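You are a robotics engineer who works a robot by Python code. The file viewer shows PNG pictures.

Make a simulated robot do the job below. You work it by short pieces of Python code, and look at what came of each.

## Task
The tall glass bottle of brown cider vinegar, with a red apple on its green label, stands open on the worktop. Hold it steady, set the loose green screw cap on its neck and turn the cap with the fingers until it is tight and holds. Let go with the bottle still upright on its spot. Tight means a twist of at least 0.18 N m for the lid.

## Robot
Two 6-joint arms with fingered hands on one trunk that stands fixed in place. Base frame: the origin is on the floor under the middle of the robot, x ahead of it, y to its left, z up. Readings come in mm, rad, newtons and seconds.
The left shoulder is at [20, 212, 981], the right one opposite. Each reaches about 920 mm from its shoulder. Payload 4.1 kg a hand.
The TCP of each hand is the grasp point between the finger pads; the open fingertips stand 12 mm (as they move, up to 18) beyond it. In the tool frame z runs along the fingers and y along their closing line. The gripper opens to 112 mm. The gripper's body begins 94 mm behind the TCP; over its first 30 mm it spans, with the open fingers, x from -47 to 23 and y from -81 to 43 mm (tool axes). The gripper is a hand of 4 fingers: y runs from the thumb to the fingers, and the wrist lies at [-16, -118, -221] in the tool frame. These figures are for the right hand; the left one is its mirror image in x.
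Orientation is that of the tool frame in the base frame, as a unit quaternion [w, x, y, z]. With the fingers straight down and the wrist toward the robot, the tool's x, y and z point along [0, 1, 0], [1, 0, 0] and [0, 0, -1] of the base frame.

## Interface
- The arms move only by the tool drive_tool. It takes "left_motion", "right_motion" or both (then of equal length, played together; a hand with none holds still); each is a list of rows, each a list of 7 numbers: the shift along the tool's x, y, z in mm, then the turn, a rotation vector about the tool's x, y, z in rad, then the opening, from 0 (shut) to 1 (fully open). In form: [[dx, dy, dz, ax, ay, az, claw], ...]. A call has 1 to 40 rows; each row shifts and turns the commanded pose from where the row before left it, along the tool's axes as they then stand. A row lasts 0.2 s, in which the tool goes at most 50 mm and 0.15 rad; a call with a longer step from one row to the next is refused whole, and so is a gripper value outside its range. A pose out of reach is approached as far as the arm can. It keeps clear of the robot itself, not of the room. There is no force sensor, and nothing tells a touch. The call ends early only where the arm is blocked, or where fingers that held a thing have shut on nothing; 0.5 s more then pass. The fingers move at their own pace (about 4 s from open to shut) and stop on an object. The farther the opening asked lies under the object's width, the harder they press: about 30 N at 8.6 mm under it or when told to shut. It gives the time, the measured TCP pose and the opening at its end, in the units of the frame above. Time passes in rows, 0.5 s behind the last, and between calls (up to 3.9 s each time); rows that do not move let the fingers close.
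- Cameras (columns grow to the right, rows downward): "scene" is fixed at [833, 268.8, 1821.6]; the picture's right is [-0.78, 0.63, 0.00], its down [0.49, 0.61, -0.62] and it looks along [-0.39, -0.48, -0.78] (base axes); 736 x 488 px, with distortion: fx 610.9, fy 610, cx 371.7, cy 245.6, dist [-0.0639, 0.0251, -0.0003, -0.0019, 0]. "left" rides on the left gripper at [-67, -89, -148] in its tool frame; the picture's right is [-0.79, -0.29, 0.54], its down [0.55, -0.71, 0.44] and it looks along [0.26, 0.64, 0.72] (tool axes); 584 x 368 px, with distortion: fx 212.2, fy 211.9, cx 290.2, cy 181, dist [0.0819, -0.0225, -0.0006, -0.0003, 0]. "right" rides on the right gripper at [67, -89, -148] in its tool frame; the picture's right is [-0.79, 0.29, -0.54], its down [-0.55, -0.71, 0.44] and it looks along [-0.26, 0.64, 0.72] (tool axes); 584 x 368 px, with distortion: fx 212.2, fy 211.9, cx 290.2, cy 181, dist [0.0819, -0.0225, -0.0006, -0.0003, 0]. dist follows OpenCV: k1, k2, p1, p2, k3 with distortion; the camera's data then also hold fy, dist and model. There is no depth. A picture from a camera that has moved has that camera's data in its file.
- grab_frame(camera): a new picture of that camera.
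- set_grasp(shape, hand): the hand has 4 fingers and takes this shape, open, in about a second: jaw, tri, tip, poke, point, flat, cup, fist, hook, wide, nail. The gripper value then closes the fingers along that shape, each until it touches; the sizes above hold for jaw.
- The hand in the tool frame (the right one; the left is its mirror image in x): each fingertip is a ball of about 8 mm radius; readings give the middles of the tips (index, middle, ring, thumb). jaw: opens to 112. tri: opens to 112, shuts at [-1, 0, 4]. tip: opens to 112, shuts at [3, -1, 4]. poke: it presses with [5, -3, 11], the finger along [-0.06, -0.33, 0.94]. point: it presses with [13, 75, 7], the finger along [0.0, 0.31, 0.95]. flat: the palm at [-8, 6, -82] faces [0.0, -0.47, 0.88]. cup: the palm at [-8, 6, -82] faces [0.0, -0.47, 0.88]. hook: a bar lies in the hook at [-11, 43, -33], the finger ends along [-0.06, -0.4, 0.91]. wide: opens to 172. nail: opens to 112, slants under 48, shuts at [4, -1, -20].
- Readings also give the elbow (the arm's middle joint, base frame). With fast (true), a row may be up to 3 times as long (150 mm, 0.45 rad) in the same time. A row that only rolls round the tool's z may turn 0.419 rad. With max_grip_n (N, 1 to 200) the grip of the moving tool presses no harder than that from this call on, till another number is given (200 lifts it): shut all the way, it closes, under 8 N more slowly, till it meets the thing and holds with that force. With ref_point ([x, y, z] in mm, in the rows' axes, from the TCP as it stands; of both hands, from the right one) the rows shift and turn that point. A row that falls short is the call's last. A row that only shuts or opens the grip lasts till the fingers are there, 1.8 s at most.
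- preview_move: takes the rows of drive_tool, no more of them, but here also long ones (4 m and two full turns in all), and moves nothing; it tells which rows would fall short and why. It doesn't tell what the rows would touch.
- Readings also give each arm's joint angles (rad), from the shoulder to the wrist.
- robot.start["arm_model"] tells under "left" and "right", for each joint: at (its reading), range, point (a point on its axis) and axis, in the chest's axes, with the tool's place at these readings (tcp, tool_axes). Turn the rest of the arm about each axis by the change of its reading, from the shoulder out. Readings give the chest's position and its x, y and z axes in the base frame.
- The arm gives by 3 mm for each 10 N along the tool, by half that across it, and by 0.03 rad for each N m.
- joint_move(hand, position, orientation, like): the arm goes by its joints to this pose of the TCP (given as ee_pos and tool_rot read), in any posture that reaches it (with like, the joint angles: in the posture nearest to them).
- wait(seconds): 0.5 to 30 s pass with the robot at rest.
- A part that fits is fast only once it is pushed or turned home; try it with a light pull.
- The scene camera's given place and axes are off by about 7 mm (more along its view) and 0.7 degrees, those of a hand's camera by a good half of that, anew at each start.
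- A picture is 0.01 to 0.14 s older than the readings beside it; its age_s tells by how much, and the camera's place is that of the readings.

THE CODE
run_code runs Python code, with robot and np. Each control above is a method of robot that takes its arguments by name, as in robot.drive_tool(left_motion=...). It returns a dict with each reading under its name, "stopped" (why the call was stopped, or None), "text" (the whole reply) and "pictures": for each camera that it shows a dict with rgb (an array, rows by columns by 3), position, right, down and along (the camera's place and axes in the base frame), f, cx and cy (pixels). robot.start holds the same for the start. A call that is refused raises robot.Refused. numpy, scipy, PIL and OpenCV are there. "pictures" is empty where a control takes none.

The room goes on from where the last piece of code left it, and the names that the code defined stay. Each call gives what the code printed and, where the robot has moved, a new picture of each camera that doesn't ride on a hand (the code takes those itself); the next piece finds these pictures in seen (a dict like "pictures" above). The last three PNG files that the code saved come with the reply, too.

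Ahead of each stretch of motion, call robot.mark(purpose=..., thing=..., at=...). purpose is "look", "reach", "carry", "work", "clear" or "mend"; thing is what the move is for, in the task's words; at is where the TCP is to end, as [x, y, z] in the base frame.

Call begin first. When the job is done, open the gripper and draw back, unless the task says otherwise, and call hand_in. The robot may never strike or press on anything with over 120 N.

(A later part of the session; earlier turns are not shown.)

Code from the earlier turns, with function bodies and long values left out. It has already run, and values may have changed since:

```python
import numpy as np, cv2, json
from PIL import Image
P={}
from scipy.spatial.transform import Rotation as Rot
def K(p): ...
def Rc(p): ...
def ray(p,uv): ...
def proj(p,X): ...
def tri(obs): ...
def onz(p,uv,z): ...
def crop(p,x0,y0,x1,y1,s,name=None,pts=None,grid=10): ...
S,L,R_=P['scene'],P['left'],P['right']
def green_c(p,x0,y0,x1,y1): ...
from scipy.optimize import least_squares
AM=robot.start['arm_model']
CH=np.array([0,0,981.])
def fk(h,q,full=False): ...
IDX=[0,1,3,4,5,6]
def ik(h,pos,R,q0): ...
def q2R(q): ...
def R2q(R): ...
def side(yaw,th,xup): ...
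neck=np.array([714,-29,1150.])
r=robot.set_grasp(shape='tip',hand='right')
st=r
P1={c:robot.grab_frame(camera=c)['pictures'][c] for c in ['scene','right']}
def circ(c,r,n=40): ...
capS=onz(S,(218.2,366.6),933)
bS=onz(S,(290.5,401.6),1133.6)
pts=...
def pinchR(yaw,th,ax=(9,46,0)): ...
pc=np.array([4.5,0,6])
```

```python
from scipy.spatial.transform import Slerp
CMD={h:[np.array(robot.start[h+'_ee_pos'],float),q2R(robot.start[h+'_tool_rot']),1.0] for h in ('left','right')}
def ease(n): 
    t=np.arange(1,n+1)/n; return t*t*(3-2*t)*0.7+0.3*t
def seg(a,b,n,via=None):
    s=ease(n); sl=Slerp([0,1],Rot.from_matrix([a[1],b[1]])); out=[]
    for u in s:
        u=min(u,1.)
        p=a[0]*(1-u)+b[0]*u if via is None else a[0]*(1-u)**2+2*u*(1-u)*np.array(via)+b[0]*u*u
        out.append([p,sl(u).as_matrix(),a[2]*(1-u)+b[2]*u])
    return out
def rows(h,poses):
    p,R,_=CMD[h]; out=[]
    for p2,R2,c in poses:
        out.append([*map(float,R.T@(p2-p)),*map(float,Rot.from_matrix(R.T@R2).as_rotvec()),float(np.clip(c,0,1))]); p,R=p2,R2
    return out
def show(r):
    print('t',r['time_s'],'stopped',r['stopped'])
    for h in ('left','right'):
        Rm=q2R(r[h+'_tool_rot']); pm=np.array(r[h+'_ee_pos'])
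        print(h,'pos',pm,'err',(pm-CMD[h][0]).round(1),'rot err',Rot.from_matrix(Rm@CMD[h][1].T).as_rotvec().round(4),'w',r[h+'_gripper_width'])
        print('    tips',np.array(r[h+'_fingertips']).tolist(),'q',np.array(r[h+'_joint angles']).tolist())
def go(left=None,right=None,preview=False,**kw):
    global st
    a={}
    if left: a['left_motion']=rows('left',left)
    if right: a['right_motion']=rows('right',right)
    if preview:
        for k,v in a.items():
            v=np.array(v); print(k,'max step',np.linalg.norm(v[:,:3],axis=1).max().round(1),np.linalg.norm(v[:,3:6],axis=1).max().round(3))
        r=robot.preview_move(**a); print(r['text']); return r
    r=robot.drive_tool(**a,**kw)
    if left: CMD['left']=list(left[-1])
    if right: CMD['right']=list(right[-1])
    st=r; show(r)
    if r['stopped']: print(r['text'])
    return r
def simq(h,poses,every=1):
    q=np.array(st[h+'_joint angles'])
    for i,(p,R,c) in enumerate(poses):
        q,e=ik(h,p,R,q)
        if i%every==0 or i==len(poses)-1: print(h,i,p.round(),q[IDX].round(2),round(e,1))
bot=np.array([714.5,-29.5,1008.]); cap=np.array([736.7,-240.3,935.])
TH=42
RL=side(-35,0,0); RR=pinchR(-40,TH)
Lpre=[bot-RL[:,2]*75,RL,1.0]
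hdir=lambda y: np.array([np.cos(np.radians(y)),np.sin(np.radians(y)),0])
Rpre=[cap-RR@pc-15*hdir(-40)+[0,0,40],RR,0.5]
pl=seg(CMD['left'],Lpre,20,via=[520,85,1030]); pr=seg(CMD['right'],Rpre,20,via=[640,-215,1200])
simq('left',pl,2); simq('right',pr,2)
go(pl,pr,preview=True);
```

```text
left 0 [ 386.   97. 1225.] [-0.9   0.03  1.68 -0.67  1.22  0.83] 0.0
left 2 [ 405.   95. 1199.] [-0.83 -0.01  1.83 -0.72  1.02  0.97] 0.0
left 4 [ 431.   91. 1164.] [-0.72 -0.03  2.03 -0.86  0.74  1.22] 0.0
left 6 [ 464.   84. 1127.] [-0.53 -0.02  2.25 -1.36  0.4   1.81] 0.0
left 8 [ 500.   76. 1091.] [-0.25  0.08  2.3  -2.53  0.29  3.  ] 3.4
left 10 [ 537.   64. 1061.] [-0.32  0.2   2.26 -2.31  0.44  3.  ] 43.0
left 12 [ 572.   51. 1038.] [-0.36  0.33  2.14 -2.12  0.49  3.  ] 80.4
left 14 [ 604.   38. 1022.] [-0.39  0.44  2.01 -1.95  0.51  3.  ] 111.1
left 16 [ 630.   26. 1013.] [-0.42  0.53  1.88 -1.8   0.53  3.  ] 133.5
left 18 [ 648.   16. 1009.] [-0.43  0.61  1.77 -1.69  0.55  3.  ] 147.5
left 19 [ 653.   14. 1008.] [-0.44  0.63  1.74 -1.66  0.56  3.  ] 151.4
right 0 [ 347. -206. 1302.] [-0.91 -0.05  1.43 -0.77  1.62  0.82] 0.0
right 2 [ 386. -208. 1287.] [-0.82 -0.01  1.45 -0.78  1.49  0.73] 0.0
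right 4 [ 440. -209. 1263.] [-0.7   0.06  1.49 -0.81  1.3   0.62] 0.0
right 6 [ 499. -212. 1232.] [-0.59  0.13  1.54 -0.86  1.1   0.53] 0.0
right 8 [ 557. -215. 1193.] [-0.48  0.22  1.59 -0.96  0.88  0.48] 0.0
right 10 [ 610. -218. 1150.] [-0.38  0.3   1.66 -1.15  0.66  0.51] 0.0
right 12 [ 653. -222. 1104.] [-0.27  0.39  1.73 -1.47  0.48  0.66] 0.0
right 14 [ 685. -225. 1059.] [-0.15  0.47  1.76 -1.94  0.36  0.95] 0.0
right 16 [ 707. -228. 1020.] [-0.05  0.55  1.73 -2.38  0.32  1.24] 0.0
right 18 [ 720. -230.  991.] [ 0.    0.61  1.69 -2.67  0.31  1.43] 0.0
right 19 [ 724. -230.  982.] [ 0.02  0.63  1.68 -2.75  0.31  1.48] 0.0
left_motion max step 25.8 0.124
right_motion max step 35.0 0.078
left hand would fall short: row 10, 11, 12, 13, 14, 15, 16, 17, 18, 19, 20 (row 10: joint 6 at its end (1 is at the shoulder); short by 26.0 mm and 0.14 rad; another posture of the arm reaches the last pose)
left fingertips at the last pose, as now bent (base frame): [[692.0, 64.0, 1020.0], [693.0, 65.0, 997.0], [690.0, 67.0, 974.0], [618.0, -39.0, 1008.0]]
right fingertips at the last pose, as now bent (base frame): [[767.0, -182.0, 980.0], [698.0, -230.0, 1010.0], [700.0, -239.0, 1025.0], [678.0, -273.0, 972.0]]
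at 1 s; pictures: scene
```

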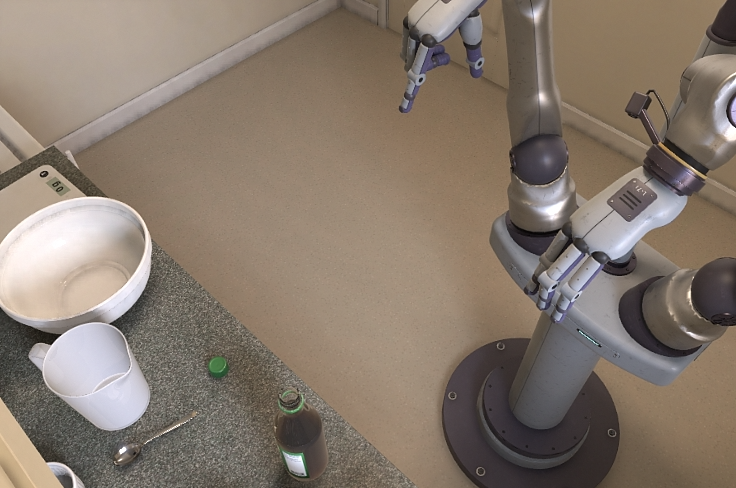

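```python
def allsol(h,p,R,n=30):
    rg=np.array(AM[h]['range']); out=[]; rs=np.random.RandomState(0)
    for i in range(n):
        q0=rs.uniform(rg[:,0],rg[:,1]); q0[:4]=[-0.3,0.6,0,1.4]
        q,e=ik(h,p,R,q0)
        if e<0.1 and not any(np.abs(q-o).max()<.02 for o in out): out.append(q)
    return out
def jdet(h,q):
    p,R=fk(h,q);J=[]
    for i in IDX:
        d=np.array(q,float);d[i]+=1e-4;p2,R2=fk(h,d);J.append(np.r_[(p2-p)/300,Rot.from_matrix(R2@R.T).as_rotvec()]/1e-4)
    return np.linalg.det(np.array(J))
print(jdet('right',AM['right']['at']),jdet('left',AM['left']['at']))
for yaw in (-70,-60,-50,-40,-30,-20,-10,0,10):
    Rr=pinchR(yaw,TH)
    print(yaw,[(q[IDX].round(2).tolist(),round(jdet('right',q),2)) for q in allsol('right',cap-Rr@pc,Rr,16)])
print('L',[(q[IDX].round(2).tolist(),round(jdet('left',q),2)) for q in allsol('left',Lpre[0],RL)])
```

```text
0.9757374600658864 -1.2273042778176697
-70 [([-0.17, 0.85, 1.57, -2.02, 0.86, 1.21], np.float64(1.54)), ([-0.22, 0.89, 1.09, 1.56, -0.8, -2.53], np.float64(-1.44))]
-60 [([-0.1, 0.78, 1.66, -2.25, 0.7, 1.28], np.float64(1.35)), ([-0.18, 0.82, 1.22, 1.48, -0.61, -2.53], np.float64(-1.16))]
-50 [([-0.02, 0.73, 1.69, -2.52, 0.53, 1.39], np.float64(1.07)), ([-0.13, 0.76, 1.3, 1.41, -0.41, -2.55], np.float64(-0.79))]
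-40 [([-0.07, 0.72, 1.33, 1.41, -0.2, -2.65], np.float64(-0.37))]
-30 []
-20 [([-0.02, 0.68, 1.66, -0.63, -0.24, -0.82], np.float64(-0.56)), ([0.01, 0.7, 1.31, 0.92, 0.2, -2.35], np.float64(0.51))]
-10 [([0.11, 0.69, 1.66, -1.33, -0.39, -0.3], np.float64(-0.77)), ([0.07, 0.73, 1.22, 0.89, 0.44, -2.42], np.float64(0.94))]
0 [([0.21, 0.74, 1.52, -1.79, -0.58, 0.02], np.float64(-0.98)), ([0.11, 0.78, 1.08, 0.84, 0.69, -2.45], np.float64(1.28))]
10 [([0.28, 0.82, 1.3, -2.08, -0.81, 0.2], np.float64(-1.21)), ([0.15, 0.87, 0.87, 0.79, 0.95, -2.45], np.float64(1.41))]
L [([-0.52, 0.87, 1.89, 0.59, -1.26, 1.01], np.float64(1.57)), ([-0.25, 0.85, 2.09, -2.85, 1.4, -1.98], np.float64(-1.51))]
at 1 s; pictures: none, as the robot has not moved
```

```python
YAW0=0
RR=pinchR(YAW0,TH)
Rpre=[cap-RR@pc-15*hdir(YAW0)+[0,0,40],RR,0.5]
pr=seg(CMD['right'],Rpre,20,via=[640,-215,1200]); simq('right',pr,2)
q0=np.array(AM['left']['at']); q1=ik('left',Lpre[0],RL,[-0.52,0.87,0,1.89,0.59,-1.26,1.01])[0]
off=CMD['left'][0]-fk('left',q0)[0]
pl=[]
for u in ease(20):
    p,Rr=fk('left',q0+(q1-q0)*u); pl.append([p+off*(1-u),Rr,1.0]); print(p.round(),round(jdet('left',q0+(q1-q0)*u),2))
go(pl,pr,preview=True);
```

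```text
right 0 [ 347. -206. 1302.] [-0.91 -0.06  1.43 -0.76  1.61  0.81] 0.0
right 2 [ 386. -208. 1287.] [-0.81 -0.04  1.48 -0.76  1.43  0.68] 0.0
right 4 [ 439. -210. 1263.] [-0.67  0.    1.53 -0.75  1.19  0.5 ] 0.0
right 6 [ 499. -213. 1232.] [-0.53  0.06  1.59 -0.71  0.91  0.29] 0.0
right 8 [ 557. -217. 1193.] [-0.39  0.14  1.61 -0.63  0.64  0.  ] 0.0
right 10 [ 609. -222. 1150.] [-0.28  0.24  1.58 -0.4   0.43 -0.45] 0.0
right 12 [ 651. -227. 1104.] [-0.17  0.37  1.45  0.08  0.4  -1.15] 0.0
right 14 [ 683. -232. 1059.] [-0.06  0.49  1.31  0.49  0.49 -1.75] 0.0
right 16 [ 704. -237. 1020.] [ 0.02  0.6   1.21  0.69  0.59 -2.12] 0.0
right 18 [ 717. -240.  991.] [ 0.07  0.67  1.14  0.77  0.67 -2.32] 0.0
right 19 [ 720. -241.  982.] [ 0.09  0.7   1.12  0.79  0.7  -2.37] 0.0
[ 385.   82. 1227.] -1.23
[ 393.   60. 1219.] -1.23
[ 401.   32. 1208.] -1.2
[ 411.   -0. 1197.] -1.15
[ 422.  -34. 1185.] -1.07
[ 434.  -67. 1174.] -0.94
[ 448.  -99. 1163.] -0.76
[ 466. -126. 1154.] -0.54
[ 487. -146. 1146.] -0.29
[ 511. -158. 1136.] -0.01
[ 537. -161. 1126.] 0.27
[ 564. -155. 1114.] 0.55
[ 590. -141. 1099.] 0.8
[ 612. -120. 1083.] 1.02
[ 630.  -95. 1067.] 1.2
[ 642.  -68. 1051.] 1.34
[ 649.  -42. 1036.] 1.44
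[ 653.  -18. 1024.] 1.51
[ 654.    1. 1014.] 1.55
[ 653.   14. 1008.] 1.57
left_motion max step 37.5 0.153
right_motion max step 34.9 0.114
every row is in reach
left fingertips at the last pose, as now bent (base frame): [[692.0, 64.0, 1020.0], [693.0, 65.0, 997.0], [690.0, 67.0, 974.0], [618.0, -39.0, 1008.0]]
right fingertips at the last pose, as now bent (base frame): [[723.0, -176.0, 980.0], [701.0, -257.0, 1010.0], [708.0, -263.0, 1025.0], [713.0, -303.0, 971.0]]
at 1 s; pictures: scene
```

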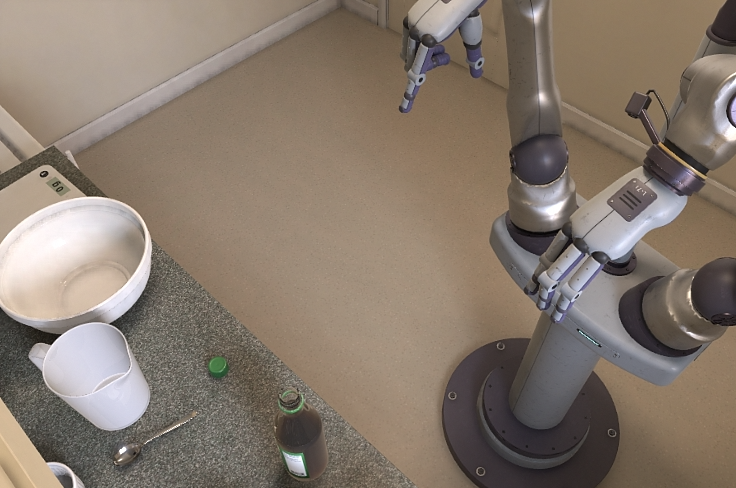

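```python
N=22
base=seg(CMD['left'],Lpre,N,via=[500,80,1040])
pl=[];q=q0.copy()
for u,b in zip(ease(N),base):
    q[4:]=q0[4:]+(q1[4:]-q0[4:])*u
    def f(x):
        qq=q.copy(); qq[[0,1,3]]=x; return fk('left',qq)[0]+off*(1-u)-b[0]
    q[[0,1,3]]=least_squares(f,q[[0,1,3]]).x
    p,Rr,pts=fk('left',q,True); pl.append([b[0],Rr,1.0])
    print(b[0].round(),q[IDX].round(2),round(jdet('left',q),2),'z',Rr[:,2].round(2),'wrist',pts[5].round(),'fing',(b[0]+Rr@[10,70,10]).round())
pr=seg(CMD['right'],Rpre,N,via=[640,-225,1200])
go(pl,pr,preview=True);
```

```text
[ 384.   97. 1226.] [-0.89  0.03  1.65 -0.64  1.24  0.8 ] -1.21 z [-0.01 -0.04 -1.  ] wrist [ 271.  138. 1447.] fing [ 455.   97. 1216.]
[ 391.   96. 1216.] [-0.85  0.03  1.68 -0.61  1.17  0.8 ] -1.17 z [-0.01 -0.09 -1.  ] wrist [ 279.  147. 1436.] fing [ 461.   96. 1205.]
[ 399.   94. 1204.] [-0.8   0.02  1.71 -0.57  1.09  0.81] -1.12 z [-0.02 -0.15 -0.99] wrist [ 289.  159. 1422.] fing [ 469.   94. 1193.]
[ 408.   93. 1191.] [-0.74  0.01  1.76 -0.52  0.99  0.82] -1.06 z [-0.03 -0.23 -0.97] wrist [ 299.  172. 1403.] fing [ 479.   93. 1178.]
[ 419.   90. 1175.] [-0.68  0.01  1.8  -0.46  0.87  0.83] -0.97 z [-0.04 -0.32 -0.95] wrist [ 310.  186. 1381.] fing [ 489.   92. 1162.]
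[ 432.   88. 1159.] [-0.61  0.01  1.86 -0.4   0.75  0.84] -0.86 z [-0.03 -0.42 -0.91] wrist [ 321.  200. 1356.] fing [ 502.   91. 1145.]
[ 445.   85. 1143.] [-0.55  0.02  1.91 -0.34  0.61  0.85] -0.72 z [-0.02 -0.51 -0.86] wrist [ 331.  211. 1328.] fing [ 515.   89. 1127.]
[ 460.   81. 1126.] [-0.49  0.04  1.96 -0.26  0.47  0.86] -0.56 z [ 0.01 -0.6  -0.8 ] wrist [ 339.  220. 1297.] fing [ 529.   88. 1109.]
[ 476.   77. 1110.] [-0.44  0.07  2.02 -0.19  0.32  0.88] -0.39 z [ 0.05 -0.69 -0.73] wrist [ 345.  226. 1266.] fing [ 544.   87. 1092.]
[ 492.   73. 1095.] [-0.4   0.11  2.06 -0.12  0.17  0.89] -0.2 z [ 0.1  -0.75 -0.65] wrist [ 350.  227. 1234.] fing [ 559.   85. 1076.]
[ 508.   68. 1080.] [-0.38  0.16  2.11 -0.04  0.01  0.9 ] -0.01 z [ 0.17 -0.8  -0.57] wrist [ 354.  224. 1204.] fing [ 575.   83. 1060.]
[ 525.   62. 1067.] [-0.37  0.21  2.14  0.04 -0.15  0.92] 0.18 z [ 0.24 -0.83 -0.5 ] wrist [ 357.  216. 1175.] fing [ 591.   81. 1047.]
[ 542.   57. 1055.] [-0.37  0.27  2.16  0.11 -0.3   0.93] 0.36 z [ 0.31 -0.85 -0.43] wrist [ 360.  204. 1148.] fing [ 606.   79. 1034.]
[ 559.   51. 1045.] [-0.38  0.34  2.17  0.19 -0.45  0.94] 0.53 z [ 0.39 -0.84 -0.37] wrist [ 363.  188. 1124.] fing [ 622.   77. 1024.]
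[ 575.   45. 1036.] [-0.4   0.42  2.16  0.26 -0.59  0.96] 0.69 z [ 0.47 -0.83 -0.31] wrist [ 367.  170. 1102.] fing [ 636.   75. 1016.]
[ 590.   39. 1028.] [-0.42  0.49  2.15  0.33 -0.73  0.97] 0.85 z [ 0.54 -0.8  -0.26] wrist [ 371.  150. 1081.] fing [ 650.   73. 1010.]
[ 605.   34. 1022.] [-0.45  0.57  2.12  0.39 -0.86  0.98] 1.0 z [ 0.61 -0.76 -0.21] wrist [ 376.  129. 1062.] fing [ 663.   72. 1005.]
[ 618.   28. 1018.] [-0.47  0.64  2.08  0.44 -0.97  0.99] 1.15 z [ 0.67 -0.72 -0.16] wrist [ 381.  108. 1044.] fing [ 674.   70. 1002.]
[ 630.   23. 1014.] [-0.49  0.71  2.03  0.49 -1.07  1.  ] 1.28 z [ 0.73 -0.68 -0.11] wrist [ 387.   88. 1028.] fing [ 684.   68. 1000.]
[ 640.   19. 1011.] [-0.5   0.78  1.98  0.53 -1.15  1.  ] 1.4 z [ 0.77 -0.64 -0.07] wrist [ 393.   70. 1013.] fing [691.  67. 999.]
[ 648.   16. 1009.] [-0.52  0.83  1.93  0.57 -1.22  1.01] 1.5 z [ 0.8  -0.6  -0.03] wrist [ 399.   55. 1000.] fing [697.  66. 998.]
[ 653.   14. 1008.] [-0.52  0.87  1.89  0.59 -1.26  1.01] 1.57 z [ 0.82 -0.57 -0.  ] wrist [404.  44. 991.] fing [701.  65. 998.]
left_motion max step 22.7 0.128
right_motion max step 31.8 0.104
every row is in reach
left fingertips at the last pose, as now bent (base frame): [[692.0, 64.0, 1020.0], [693.0, 65.0, 997.0], [690.0, 67.0, 974.0], [618.0, -39.0, 1008.0]]
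right fingertips at the last pose, as now bent (base frame): [[723.0, -176.0, 980.0], [701.0, -257.0, 1010.0], [709.0, -263.0, 1025.0], [713.0, -303.0, 971.0]]
at 1 s; pictures: scene
```

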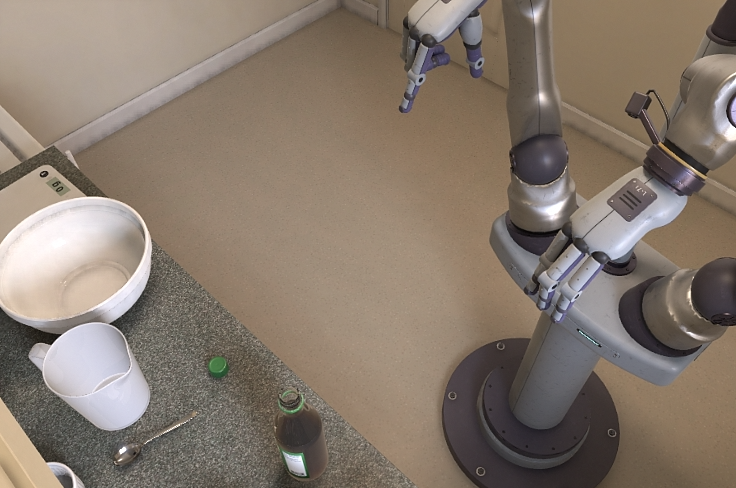

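```python
robot.mark(purpose="reach",thing="bottle of cider vinegar",at=[718,-32,1008])
go(left=pl)
def snap(cs=('scene','left','right')):
    d={c:robot.grab_frame(camera=c)['pictures'][c] for c in cs}; d['st']=st; return d
P2=snap()
crop(P2['left'],0,0,584,368,2,'a.png',grid=50,pts=proj(P2['left'],pts:=np.vstack([circ([714.5,-29.5,1133.6],15.5),circ([714.5,-29.5,927],32.5,80),circ([714.5,-29.5,1050],32.5,80)])));
```

```text
t 5.7 stopped None
left pos [ 653.1   15.1 1008.8] err [0.  1.6 0.8] rot err [-0.    -0.001 -0.001] w 111.9
    tips [[-12.7, 63.6, 4.4], [10.7, 63.3, 4.1], [34.1, 64.2, -0.2], [0.2, -64.2, 2.6]] q [-0.522, 0.866, 0.0, 1.895, 0.585, -1.262, 1.014]
right pos [ 334.5 -205.8 1306. ] err [0.  0.1 0. ] rot err [0. 0. 0.] w 111.9
    tips [[12.6, 62.8, 4.1], [-10.7, -15.3, -34.2], [-27.2, -21.0, -44.7], [0.1, -64.3, 1.9]] q [-0.948, -0.061, 0.0, 1.417, -0.766, 1.663, 0.846]
at 6 s; pictures: scene, a.png
```

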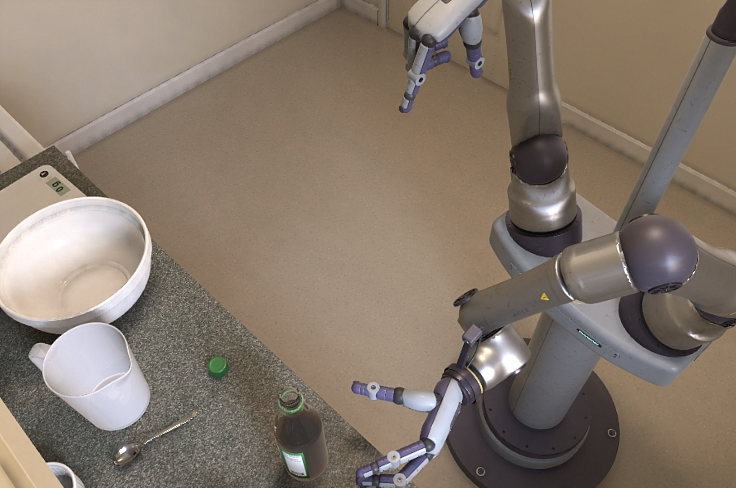

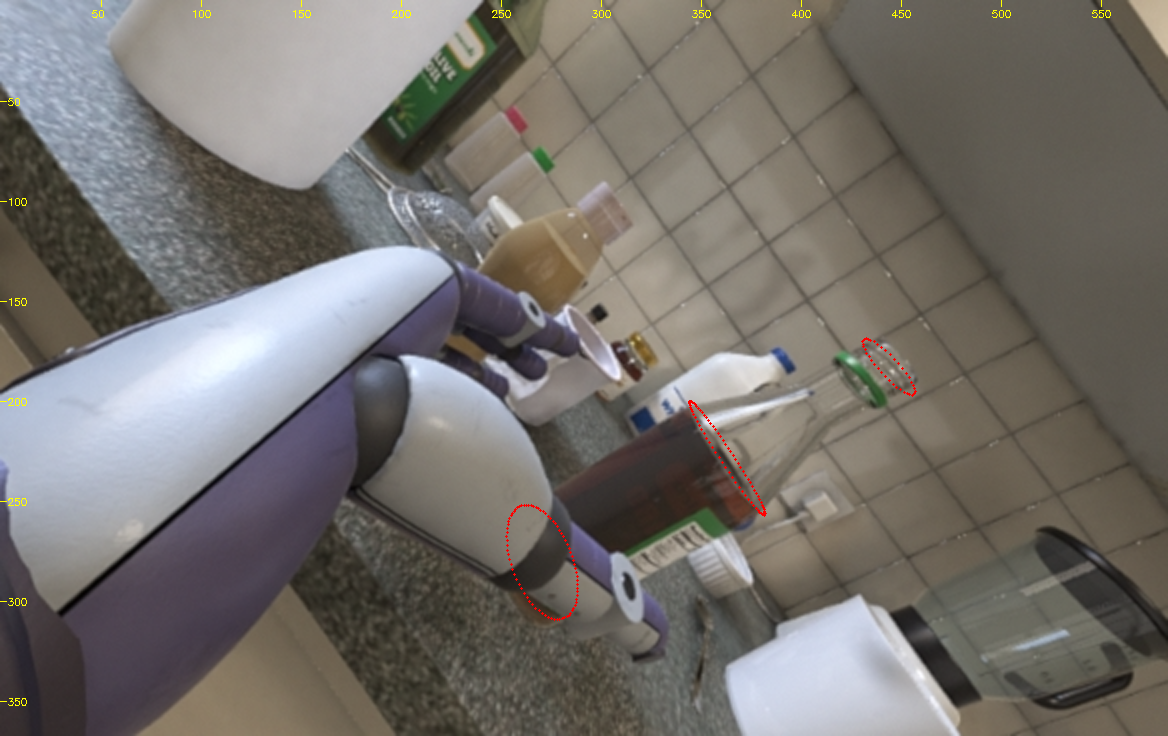

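```python
def tipsW(s,h): return np.array(s[h+'_ee_pos'])+np.array(s[h+'_fingertips'])@q2R(s[h+'_tool_rot']).T
def ball(p,c,r=8,n=24):
    d=c-p['position']; d/=np.linalg.norm(d); a=np.cross(d,[0.1,0.2,1]);a/=np.linalg.norm(a);b=np.cross(d,a)
    t=np.linspace(0,2*np.pi,n,endpoint=False); return np.vstack([c+r*(np.outer(np.cos(t),a)+np.outer(np.sin(t),b)),c])
P['st']=robot.start
def tipcrop(PP,cam,h,i,w=20,s=9,cf=lambda PP,c:PP[c]):
    p=cf(PP,cam); c=tipsW(PP['st'],h)[i]; uv=proj(p,c)[0]; print(cam,h,i,uv.round(1))
    x0=int(uv[0])-w;y0=min(int(uv[1])-w,p['rgb'].shape[0]-2*w)
    return crop(p,x0,y0,x0+2*w,y0+2*w,s,None,proj(p,ball(p,c)))
ims=[tipcrop(P,'scene','right',0),tipcrop(P,'scene','right',3),tipcrop(P2,'scene','left',0),tipcrop(P2,'scene','left',3),
     tipcrop(P,'left','left',0),tipcrop(P,'left','left',3),tipcrop(P,'right','right',0),tipcrop(P,'right','right',3),
     tipcrop(P,'scene','left',2),tipcrop(P2,'left','left',0),tipcrop(P2,'left','left',1),tipcrop(P,'right','right',1)]
Image.fromarray(np.vstack([np.hstack(ims[i:i+4]) for i in (0,4,8)])).save('a.png')
crop(P2['left'],330,150,480,290,8,'b.png');
```

```text
scene right 0 [401.7 111.3]
scene right 3 [473.   75.5]
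scene left 0 [355.7 481.5]
scene left 3 [352.2 394.2]
left left 0 [285.3 169.1]
left left 3 [320.7 309.2]
right right 0 [294.5 167.3]
right right 3 [258.2 305.4]
scene left 2 [554.1 322.4]
left left 0 [286.  167.7]
left left 1 [268.7 180.2]
right right 1 [312.2 179.6]
at 6 s; pictures: a.png, b.png
```

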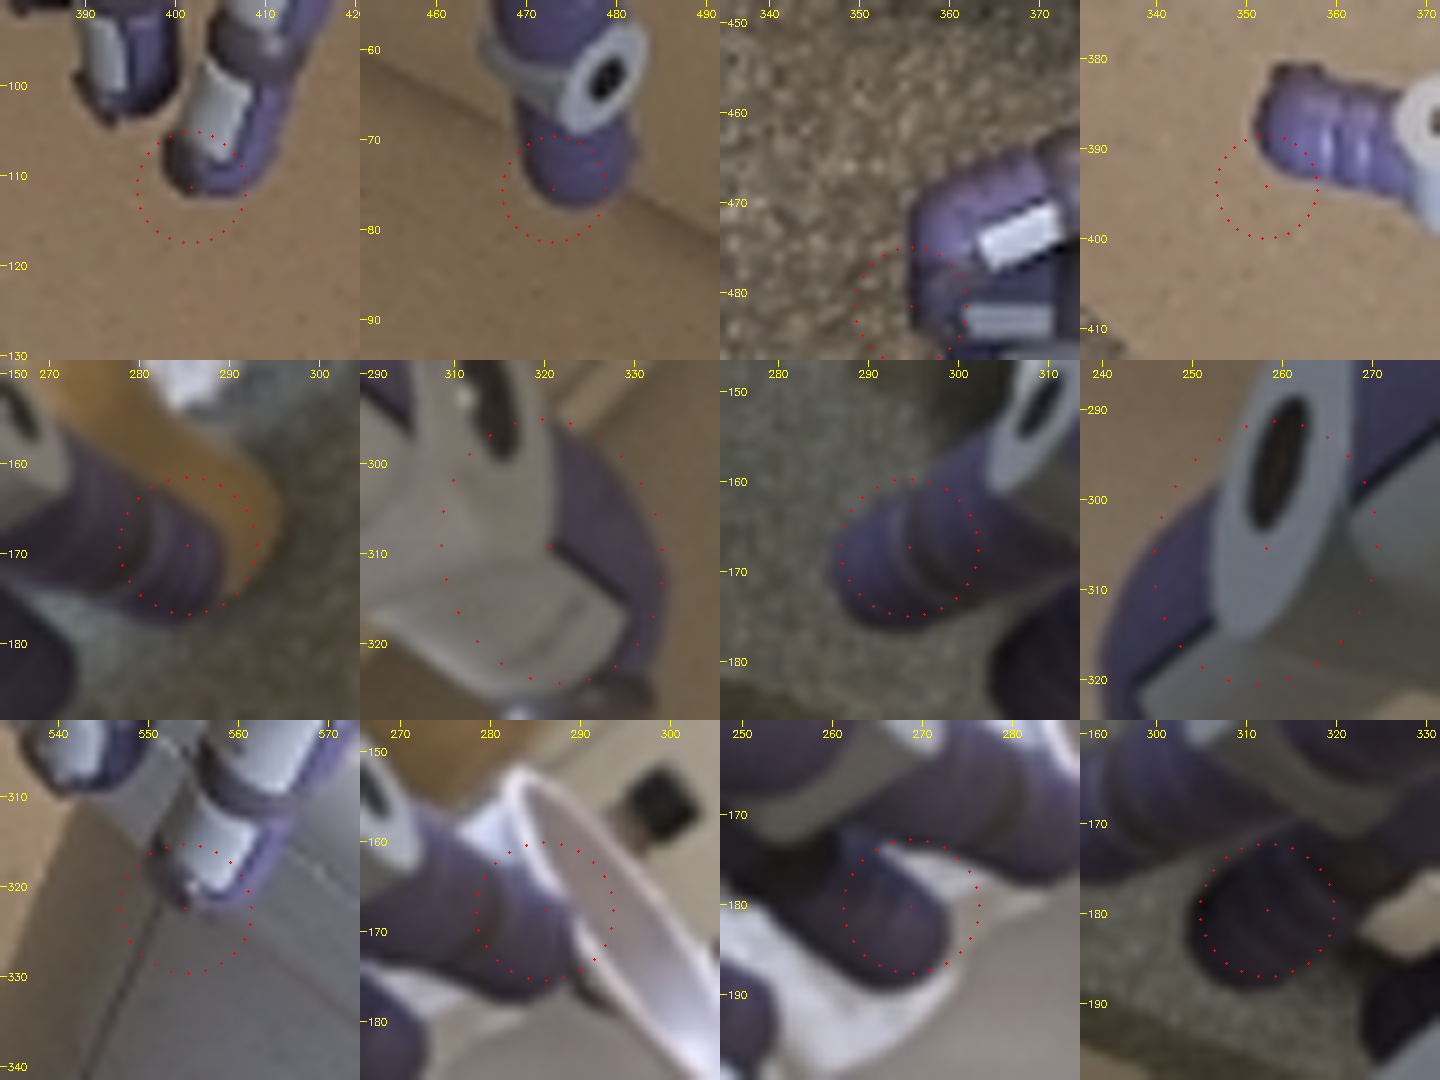

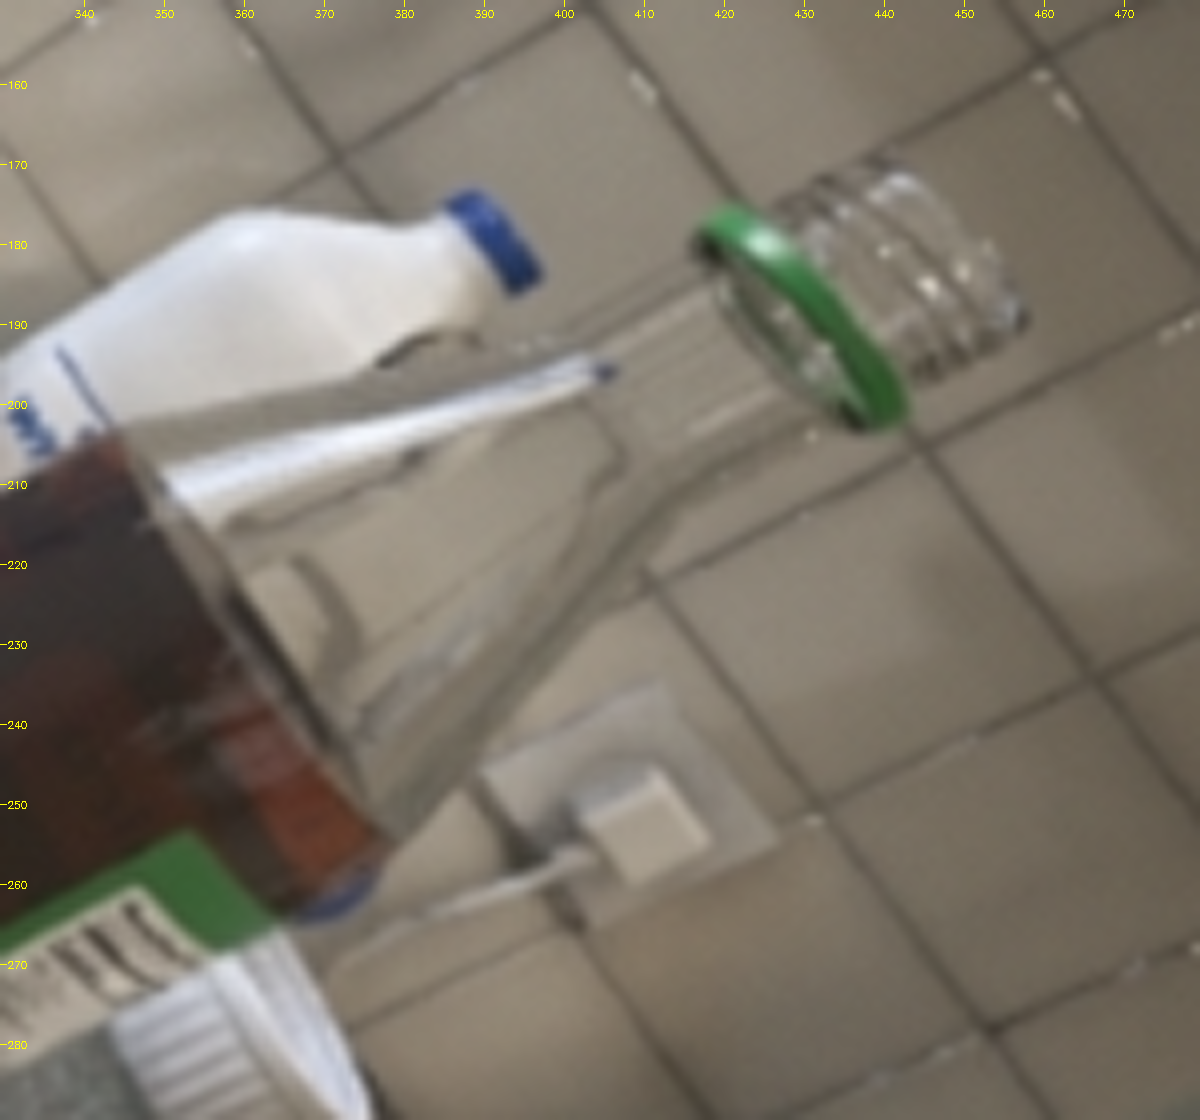

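```python
P1['st']=dict(robot.start)
for PP,c in [(P,'left'),(P2,'left'),(P,'right'),(P1,'right'),(P2,'right')]:
    s=PP['st'];Rt=q2R(s[c+'_tool_rot']);p=PP[c]
    print(c,Rt.T@(p['position']-s[c+'_ee_pos']),Rot.from_matrix(Rt.T@Rc(p)).as_rotvec().round(4).tolist())
print(st['left_tool_rot'],st['left_ee_pos'],fk('left',st['left_joint angles']))
for i in range(3):
    r=robot.grab_frame(camera='left');print(r['pictures']['left']['position'],r['pictures']['left']['along'])
print(r['text'],r['taken'])
a=crop(S,440,330,630,488,5); b=crop(L,440,290,584,368,5); c=crop(R_,0,290,144,368,5)
Image.fromarray(np.hstack([a[:780],np.vstack([b,c])])).save('a.png')
a=crop(P2['left'],290,260,400,368,7); b=crop(L,230,0,340,108,7); c=crop(R_,240,0,350,108,7)
Image.fromarray(np.hstack([a,b])).save('b.png');Image.fromarray(c).save('c.png')
```

```text
left [ -67.395  -90.625 -148.6  ] [-0.6077, -0.8263, -2.4667]
left [ -65.937  -90.362 -147.214] [-0.6103, -0.8252, -2.4652]
right [  65.476  -91.961 -148.1  ] [-0.6078, 0.8238, 2.4642]
right [  65.575  -91.976 -148.2  ] [-0.608, 0.8239, 2.4642]
right [  65.561  -92.075 -148.1  ] [-0.6085, 0.8239, 2.4638]
[0.675, 0.213, 0.674, -0.213] [653.1, 15.1, 1008.8] (array([ 653.154,   14.664, 1009.207]), array([[ 0.001,  0.574,  0.819],
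       [ 0.   ,  0.819, -0.574],
       [-1.   ,  0.001,  0.001]]))
[ 480.6   25.7 1074.5] [ 0.96   0.113 -0.257]
[ 480.6   25.7 1074.5] [ 0.96   0.113 -0.257]
[ 480.6   25.7 1074.5] [ 0.96   0.113 -0.257]
taken
at 6 s; pictures: a.png, b.png, c.png
```

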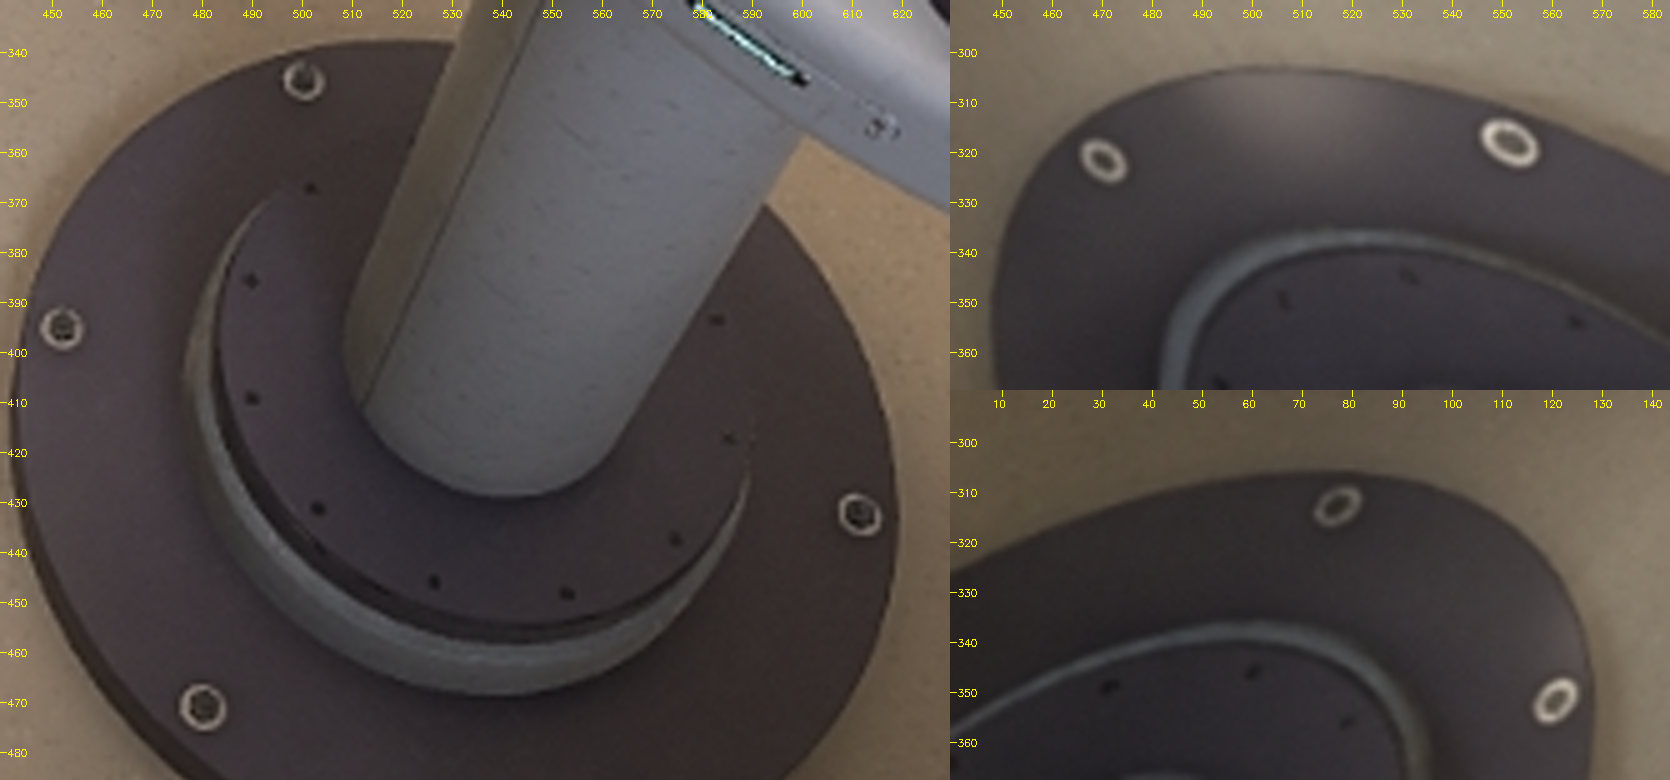

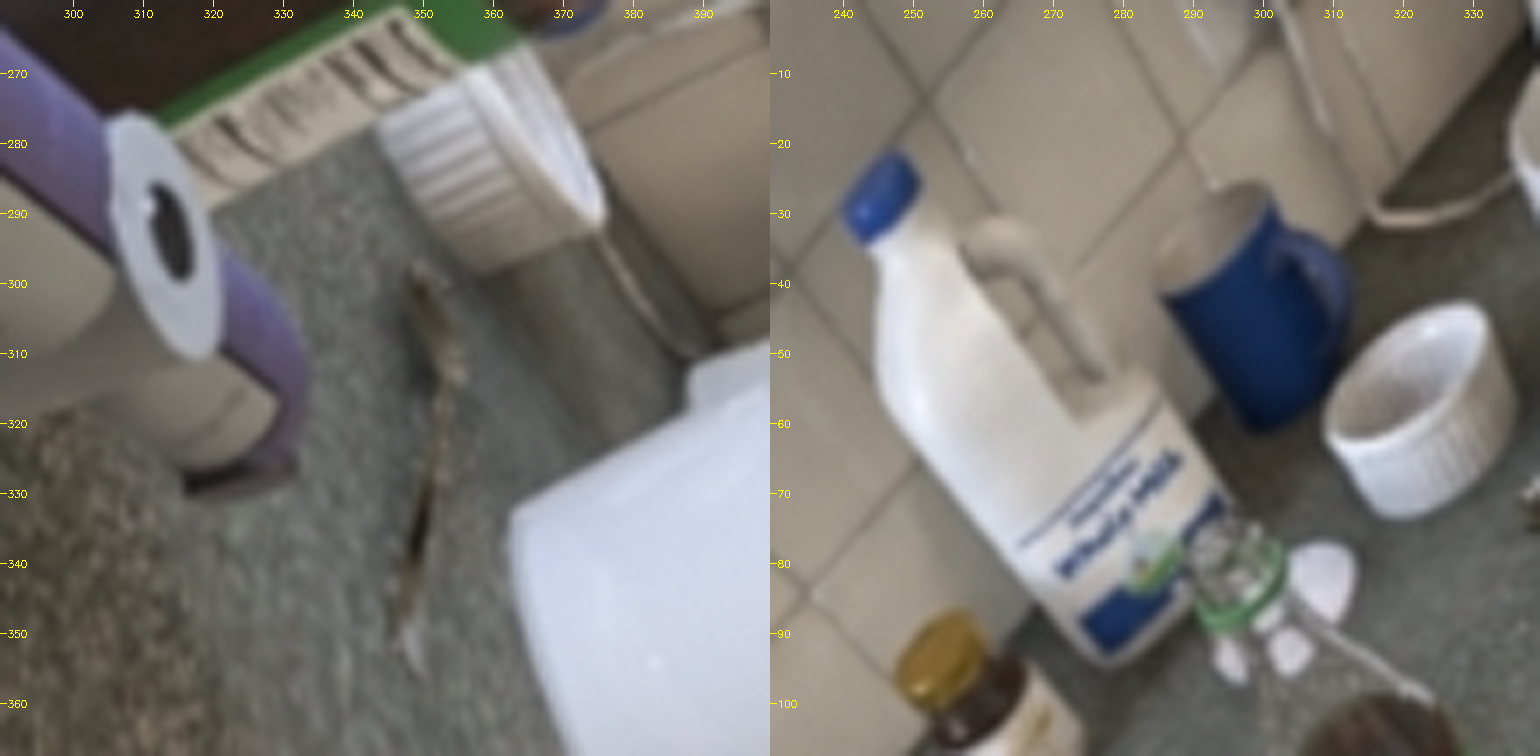

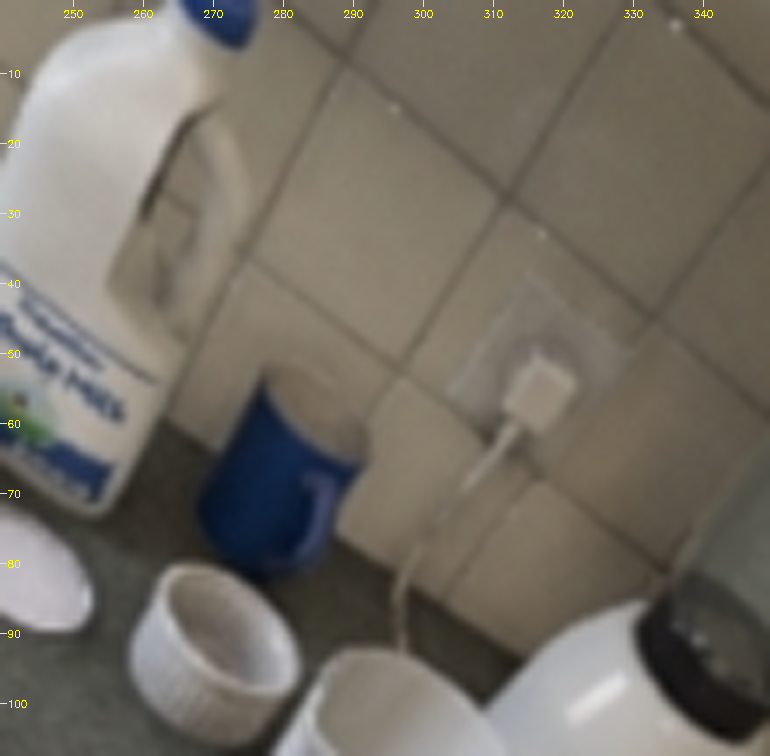

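```python
VIEWS={'P':P,'P2':P2}
FE={'bA':[('P','scene',480.2,471,.4),('P','left',470.3,321.7,.4),('P','right',77.2,312.8,.4)],
'bB':[('P','scene',452,395.2,.4),('P','left',551.4,318.2,.4),('P','right',120.7,351.5,.4)],
'milk':[('P','left',245.5,27.7,.5),('P2','left',391,179.8,.5)],
't1':[('P2','left',409.8,221.7,.5),('P','left',288.5,19.3,.5),('P','right',274.5,35.7,.5)],
't2':[('P2','left',444,204.7,.5),('P','right',289.5,8.5,.5)],
't3':[('P2','left',431.5,251,.5),('P','right',312,27.5,.5)],
't4':[('P2','left',371.7,169.3,.5),('P','left',252,14.3,.5)],
't5':[('P2','left',452.8,278.3,.5),('P','right',333,45.3,.5)],
'lab':[('P2','left',353,253,.7),('P','left',325.5,114.5,.7),('P','right',197,100.7,.7)],
'ring':[('P2','left',429.3,189.5,.5),('P','scene',290.5,401.6,.4),('P','left',296.6,82.6,.7),('P','right',208.8,59.2,.7)],
'cap':[('P','scene',218.2,366.6,.4),('P','left',390.8,78.4,.4),('P','right',257.9,151.8,.4)]}
TI=[('P','scene','right',0,404.9,106.2,.8),('P','scene','right',3,475.4,71.8,.8),('P2','scene','left',0,362,473.8,1),('P2','scene','left',3,357,387.6,.8),('P','scene','left',2,557.5,315.6,1),
('P','left','left',0,281.9,170.5,1),('P2','left','left',0,281.9,170.5,1),('P2','left','left',1,265.9,182.3,1),('P','left','left',3,321.4,312,2.5),
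('P','right','right',0,292.8,169.3,1),('P','right','right',1,310.6,181.2,1),('P','right','right',3,252.5,311,2.5)]
CI={'scene':0,'left':1,'right':2}
def corr(p,e):
    R=Rc(p); q=dict(p); q['position']=p['position']+R@e[:3]; R=R@Rot.from_rotvec(e[3:]).as_matrix()
    q['right'],q['down'],q['along']=R.T; return q
def ba(verbose=True):
    global E,XW
    names=list(FE); X0=[tri([(VIEWS[v][c],(a,b)) for v,c,a,b,s in FE[n]])[0] for n in names]
    sg=np.array([[4,4,7,.008,.008,.008],[2.5,2.5,4,.0045,.0045,.0045],[2.5,2.5,4,.0045,.0045,.0045]])
    def f(x,pr=False):
        e=x[:18].reshape(3,6); X=x[18:].reshape(-1,3); out=[(e/sg).ravel()]; C={}
        def cam(v,c):
            if (v,c) not in C: C[v,c]=corr(VIEWS[v][c],e[CI[c]])
            return C[v,c]
        for n,Xi in zip(names,X):
            for v,c,a,b,s in FE[n]:
                d=proj(cam(v,c),Xi)[0]-[a,b]; out.append(d/s)
                if pr and np.abs(d).max()>.7: print('  res',n,v,c,d.round(1))
        for v,c,h,i,a,b,s in TI:
            d=proj(cam(v,c),tipsW(VIEWS[v]['st'],h)[i])[0]-[a,b]; out.append(d/s)
            if pr and np.abs(d).max()>.7: print('  res',v,c,h,i,d.round(1))
        return np.concatenate(out)
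    s=least_squares(f,np.r_[np.zeros(18),np.ravel(X0)],x_scale=np.r_[sg.ravel(),np.ones(3*len(names))*3],loss='soft_l1',f_scale=2)
    E=s.x[:18].reshape(3,6); XW=dict(zip(names,s.x[18:].reshape(-1,3)))
    sd=np.sqrt(np.diag(np.linalg.inv(s.jac.T@s.jac)))[18:].reshape(-1,3)
    f(s.x,True); print(E,s.cost)
    for n,d in zip(names,sd): print(n,XW[n].round(1),d.round(1))
ba()
def CC(PP,c): return corr(PP[c],E[CI[c]])
rg=XW['ring']; zt=XW['cap'][2]-8
pts=np.vstack([circ(rg,15.5),circ(rg+[0,0,19],12.5),circ([rg[0],rg[1],zt+5],33,80),circ([rg[0],rg[1],1035],33,80)])
crop(CC(P2,'left'),240,150,480,330,5,'a.png',proj(CC(P2,'left'),pts));crop(S,250,370,350,488,7,'b.png',proj(CC(P,'scene'),pts));
```

```text
res bB P left [-0.   1.4]
  res bB P right [ 1.4 -0.7]
  res t1 P left [-3.8  1.5]
  res t1 P right [1.4 0.7]
  res t2 P2 left [-0.  -1.2]
  res t2 P right [0.5 1. ]
  res t3 P2 left [ 0.1 -2.2]
  res t3 P right [ 0.5 16.1]
  res t4 P2 left [ 0.6 29.3]
  res t4 P left [-4.2  0.7]
  res t5 P2 left [ 0.1 -1.3]
  res t5 P right [ 0.3 12.2]
  res lab P2 left [-0.3  1. ]
  res lab P left [-0.1 -1.7]
  res lab P right [-2.8 -3.8]
  res ring P right [-5.5 -4.3]
  res cap P left [1.5 0.2]
  res cap P right [-2.6 -2.6]
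  res P scene right 0 [0.2 1.2]
  res P2 scene left 3 [0.8 0.8]
  res P scene left 2 [ 0.1 -0.8]
  res P2 left left 0 [ 1.1 -1.3]
  res P2 left left 1 [-0.1 -0.7]
  res P left left 3 [-5.4 -0.3]
  res P right right 0 [-0.7 -1. ]
  res P right right 3 [5.5 5. ]
[[-2.153  5.953 -7.574 -0.001 -0.005  0.007]
 [ 3.016 -3.035 -0.139 -0.007  0.     0.001]
 [-2.427 -6.339  6.444 -0.022  0.022  0.015]] 377.8067174424492
bA [241.6  18.3  36.4] [ 4.1  3.7 17.7]
bB [ 138.9 -206.    35.9] [ 5.6  5.5 20.8]
milk [1157.6  -60.7 1148.8] [9.7 1.8 1.6]
t1 [1042.3 -151.7 1115.9] [7.8 2.2 1.5]
t2 [1051.  -152.1 1196.6] [7.3 2.6 1.7]
t3 [1166.4 -280.1 1126.8] [10.8  4.8  3.6]
t4 [1535.2 -142.2 1075.4] [28.3 16.6 11.9]
t5 [1192.8 -381.9 1129.3] [10.6  5.3  2.7]
lab [ 697.   -44.  1032.6] [5.  1.9 1.6]
ring [ 724.6  -32.2 1126.1] [0.9 0.7 1. ]
cap [ 747.6 -250.   918.6] [1.5 2.3 3.5]
at 6 s; pictures: a.png, b.png
```

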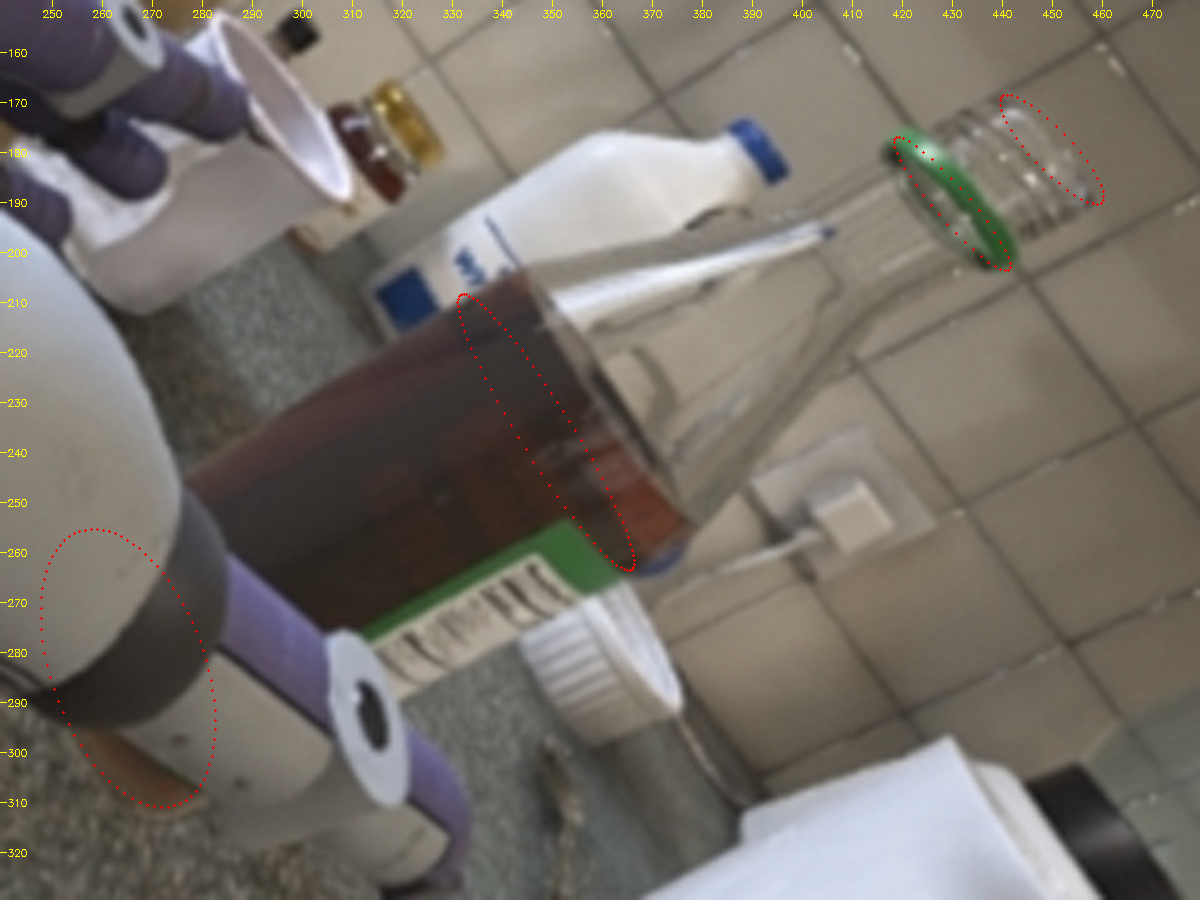

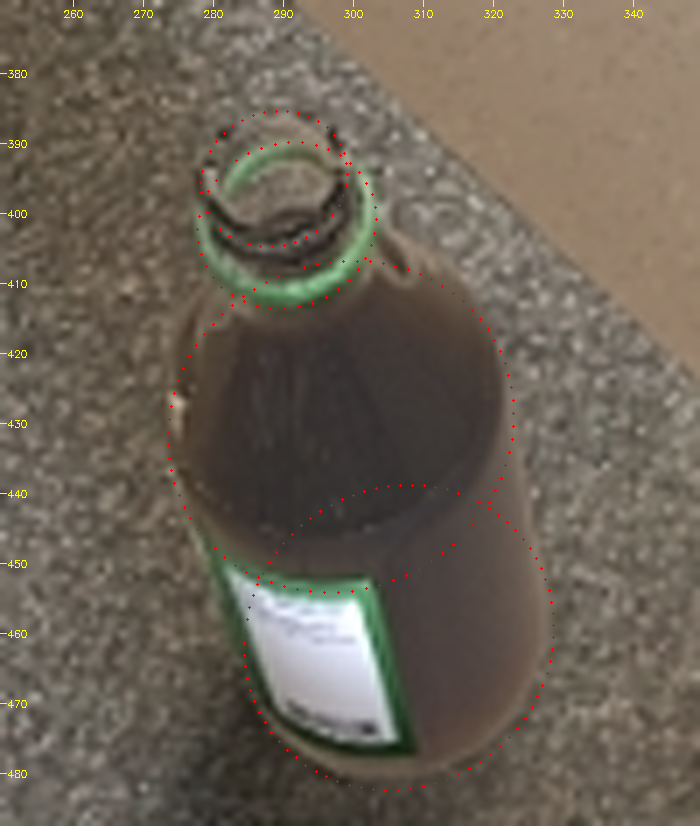

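```python
for k in ['t1','t2','t3','t4','t5']: FE.pop(k)
FE['plug']=[('P2','left',410.7,253,.8),('P','right',316.5,56.5,.8)]
ba()
rg=XW['ring']; zt=XW['cap'][2]-8
pts=np.vstack([circ(rg,15.5),circ(rg+[0,0,17],12.5),circ([rg[0],rg[1],zt+5],33,80),circ([rg[0],rg[1],1035],33,80)])
crop(CC(P2,'left'),240,150,480,330,5,'a.png',proj(CC(P2,'left'),pts));crop(S,250,370,350,488,7,'b.png',proj(CC(P,'scene'),pts));
for uv in [(480.2,471),(452,395.2),(500.3,345.8),(611.5,432.3)]: print([onz(CC(P,'scene'),uv,z).round(1) for z in (20,35)])
```

```text
res P scene right 0 [0.2 0.9]
  res P scene right 3 [ 0.2 -0.7]
  res P2 left left 0 [ 1.  -1.2]
  res P left left 3 [-4.2  0.8]
  res P right right 3 [1.4 1.1]
[[-2.267  3.065 -7.145 -0.005 -0.004  0.005]
 [ 3.112 -2.729  1.015 -0.005 -0.     0.008]
 [ 0.936 -1.487  4.187  0.001  0.006 -0.002]] 12.165755228009552
bA [242.2  23.3  34.6] [ 3.   3.  13.7]
bB [ 142.2 -201.7   36.8] [ 4.   4.  16.1]
milk [1161.3  -63.1 1147.5] [8.1 1.6 1.4]
lab [ 689.2  -40.4 1034.2] [2.4 0.9 1.2]
ring [ 724.2  -31.9 1125.3] [0.9 0.7 0.9]
cap [ 747.8 -247.2  919.6] [1.3 1.3 2.1]
plug [1267.2 -310.3 1071. ] [11.2  4.5  2.8]
[array([237.4,  21.2,  20. ]), array([242.4,  23.2,  35. ])]
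[array([ 135.6, -206. ,   20. ]), array([ 141.5, -202. ,   35. ])]
[array([-111.4, -231. ,   20. ]), array([-103.5, -226.9,   35. ])]
[array([-156. ,  197.5,   20. ]), array([-147.7,  198.1,   35. ])]
at 6 s; pictures: a.png, b.png
```

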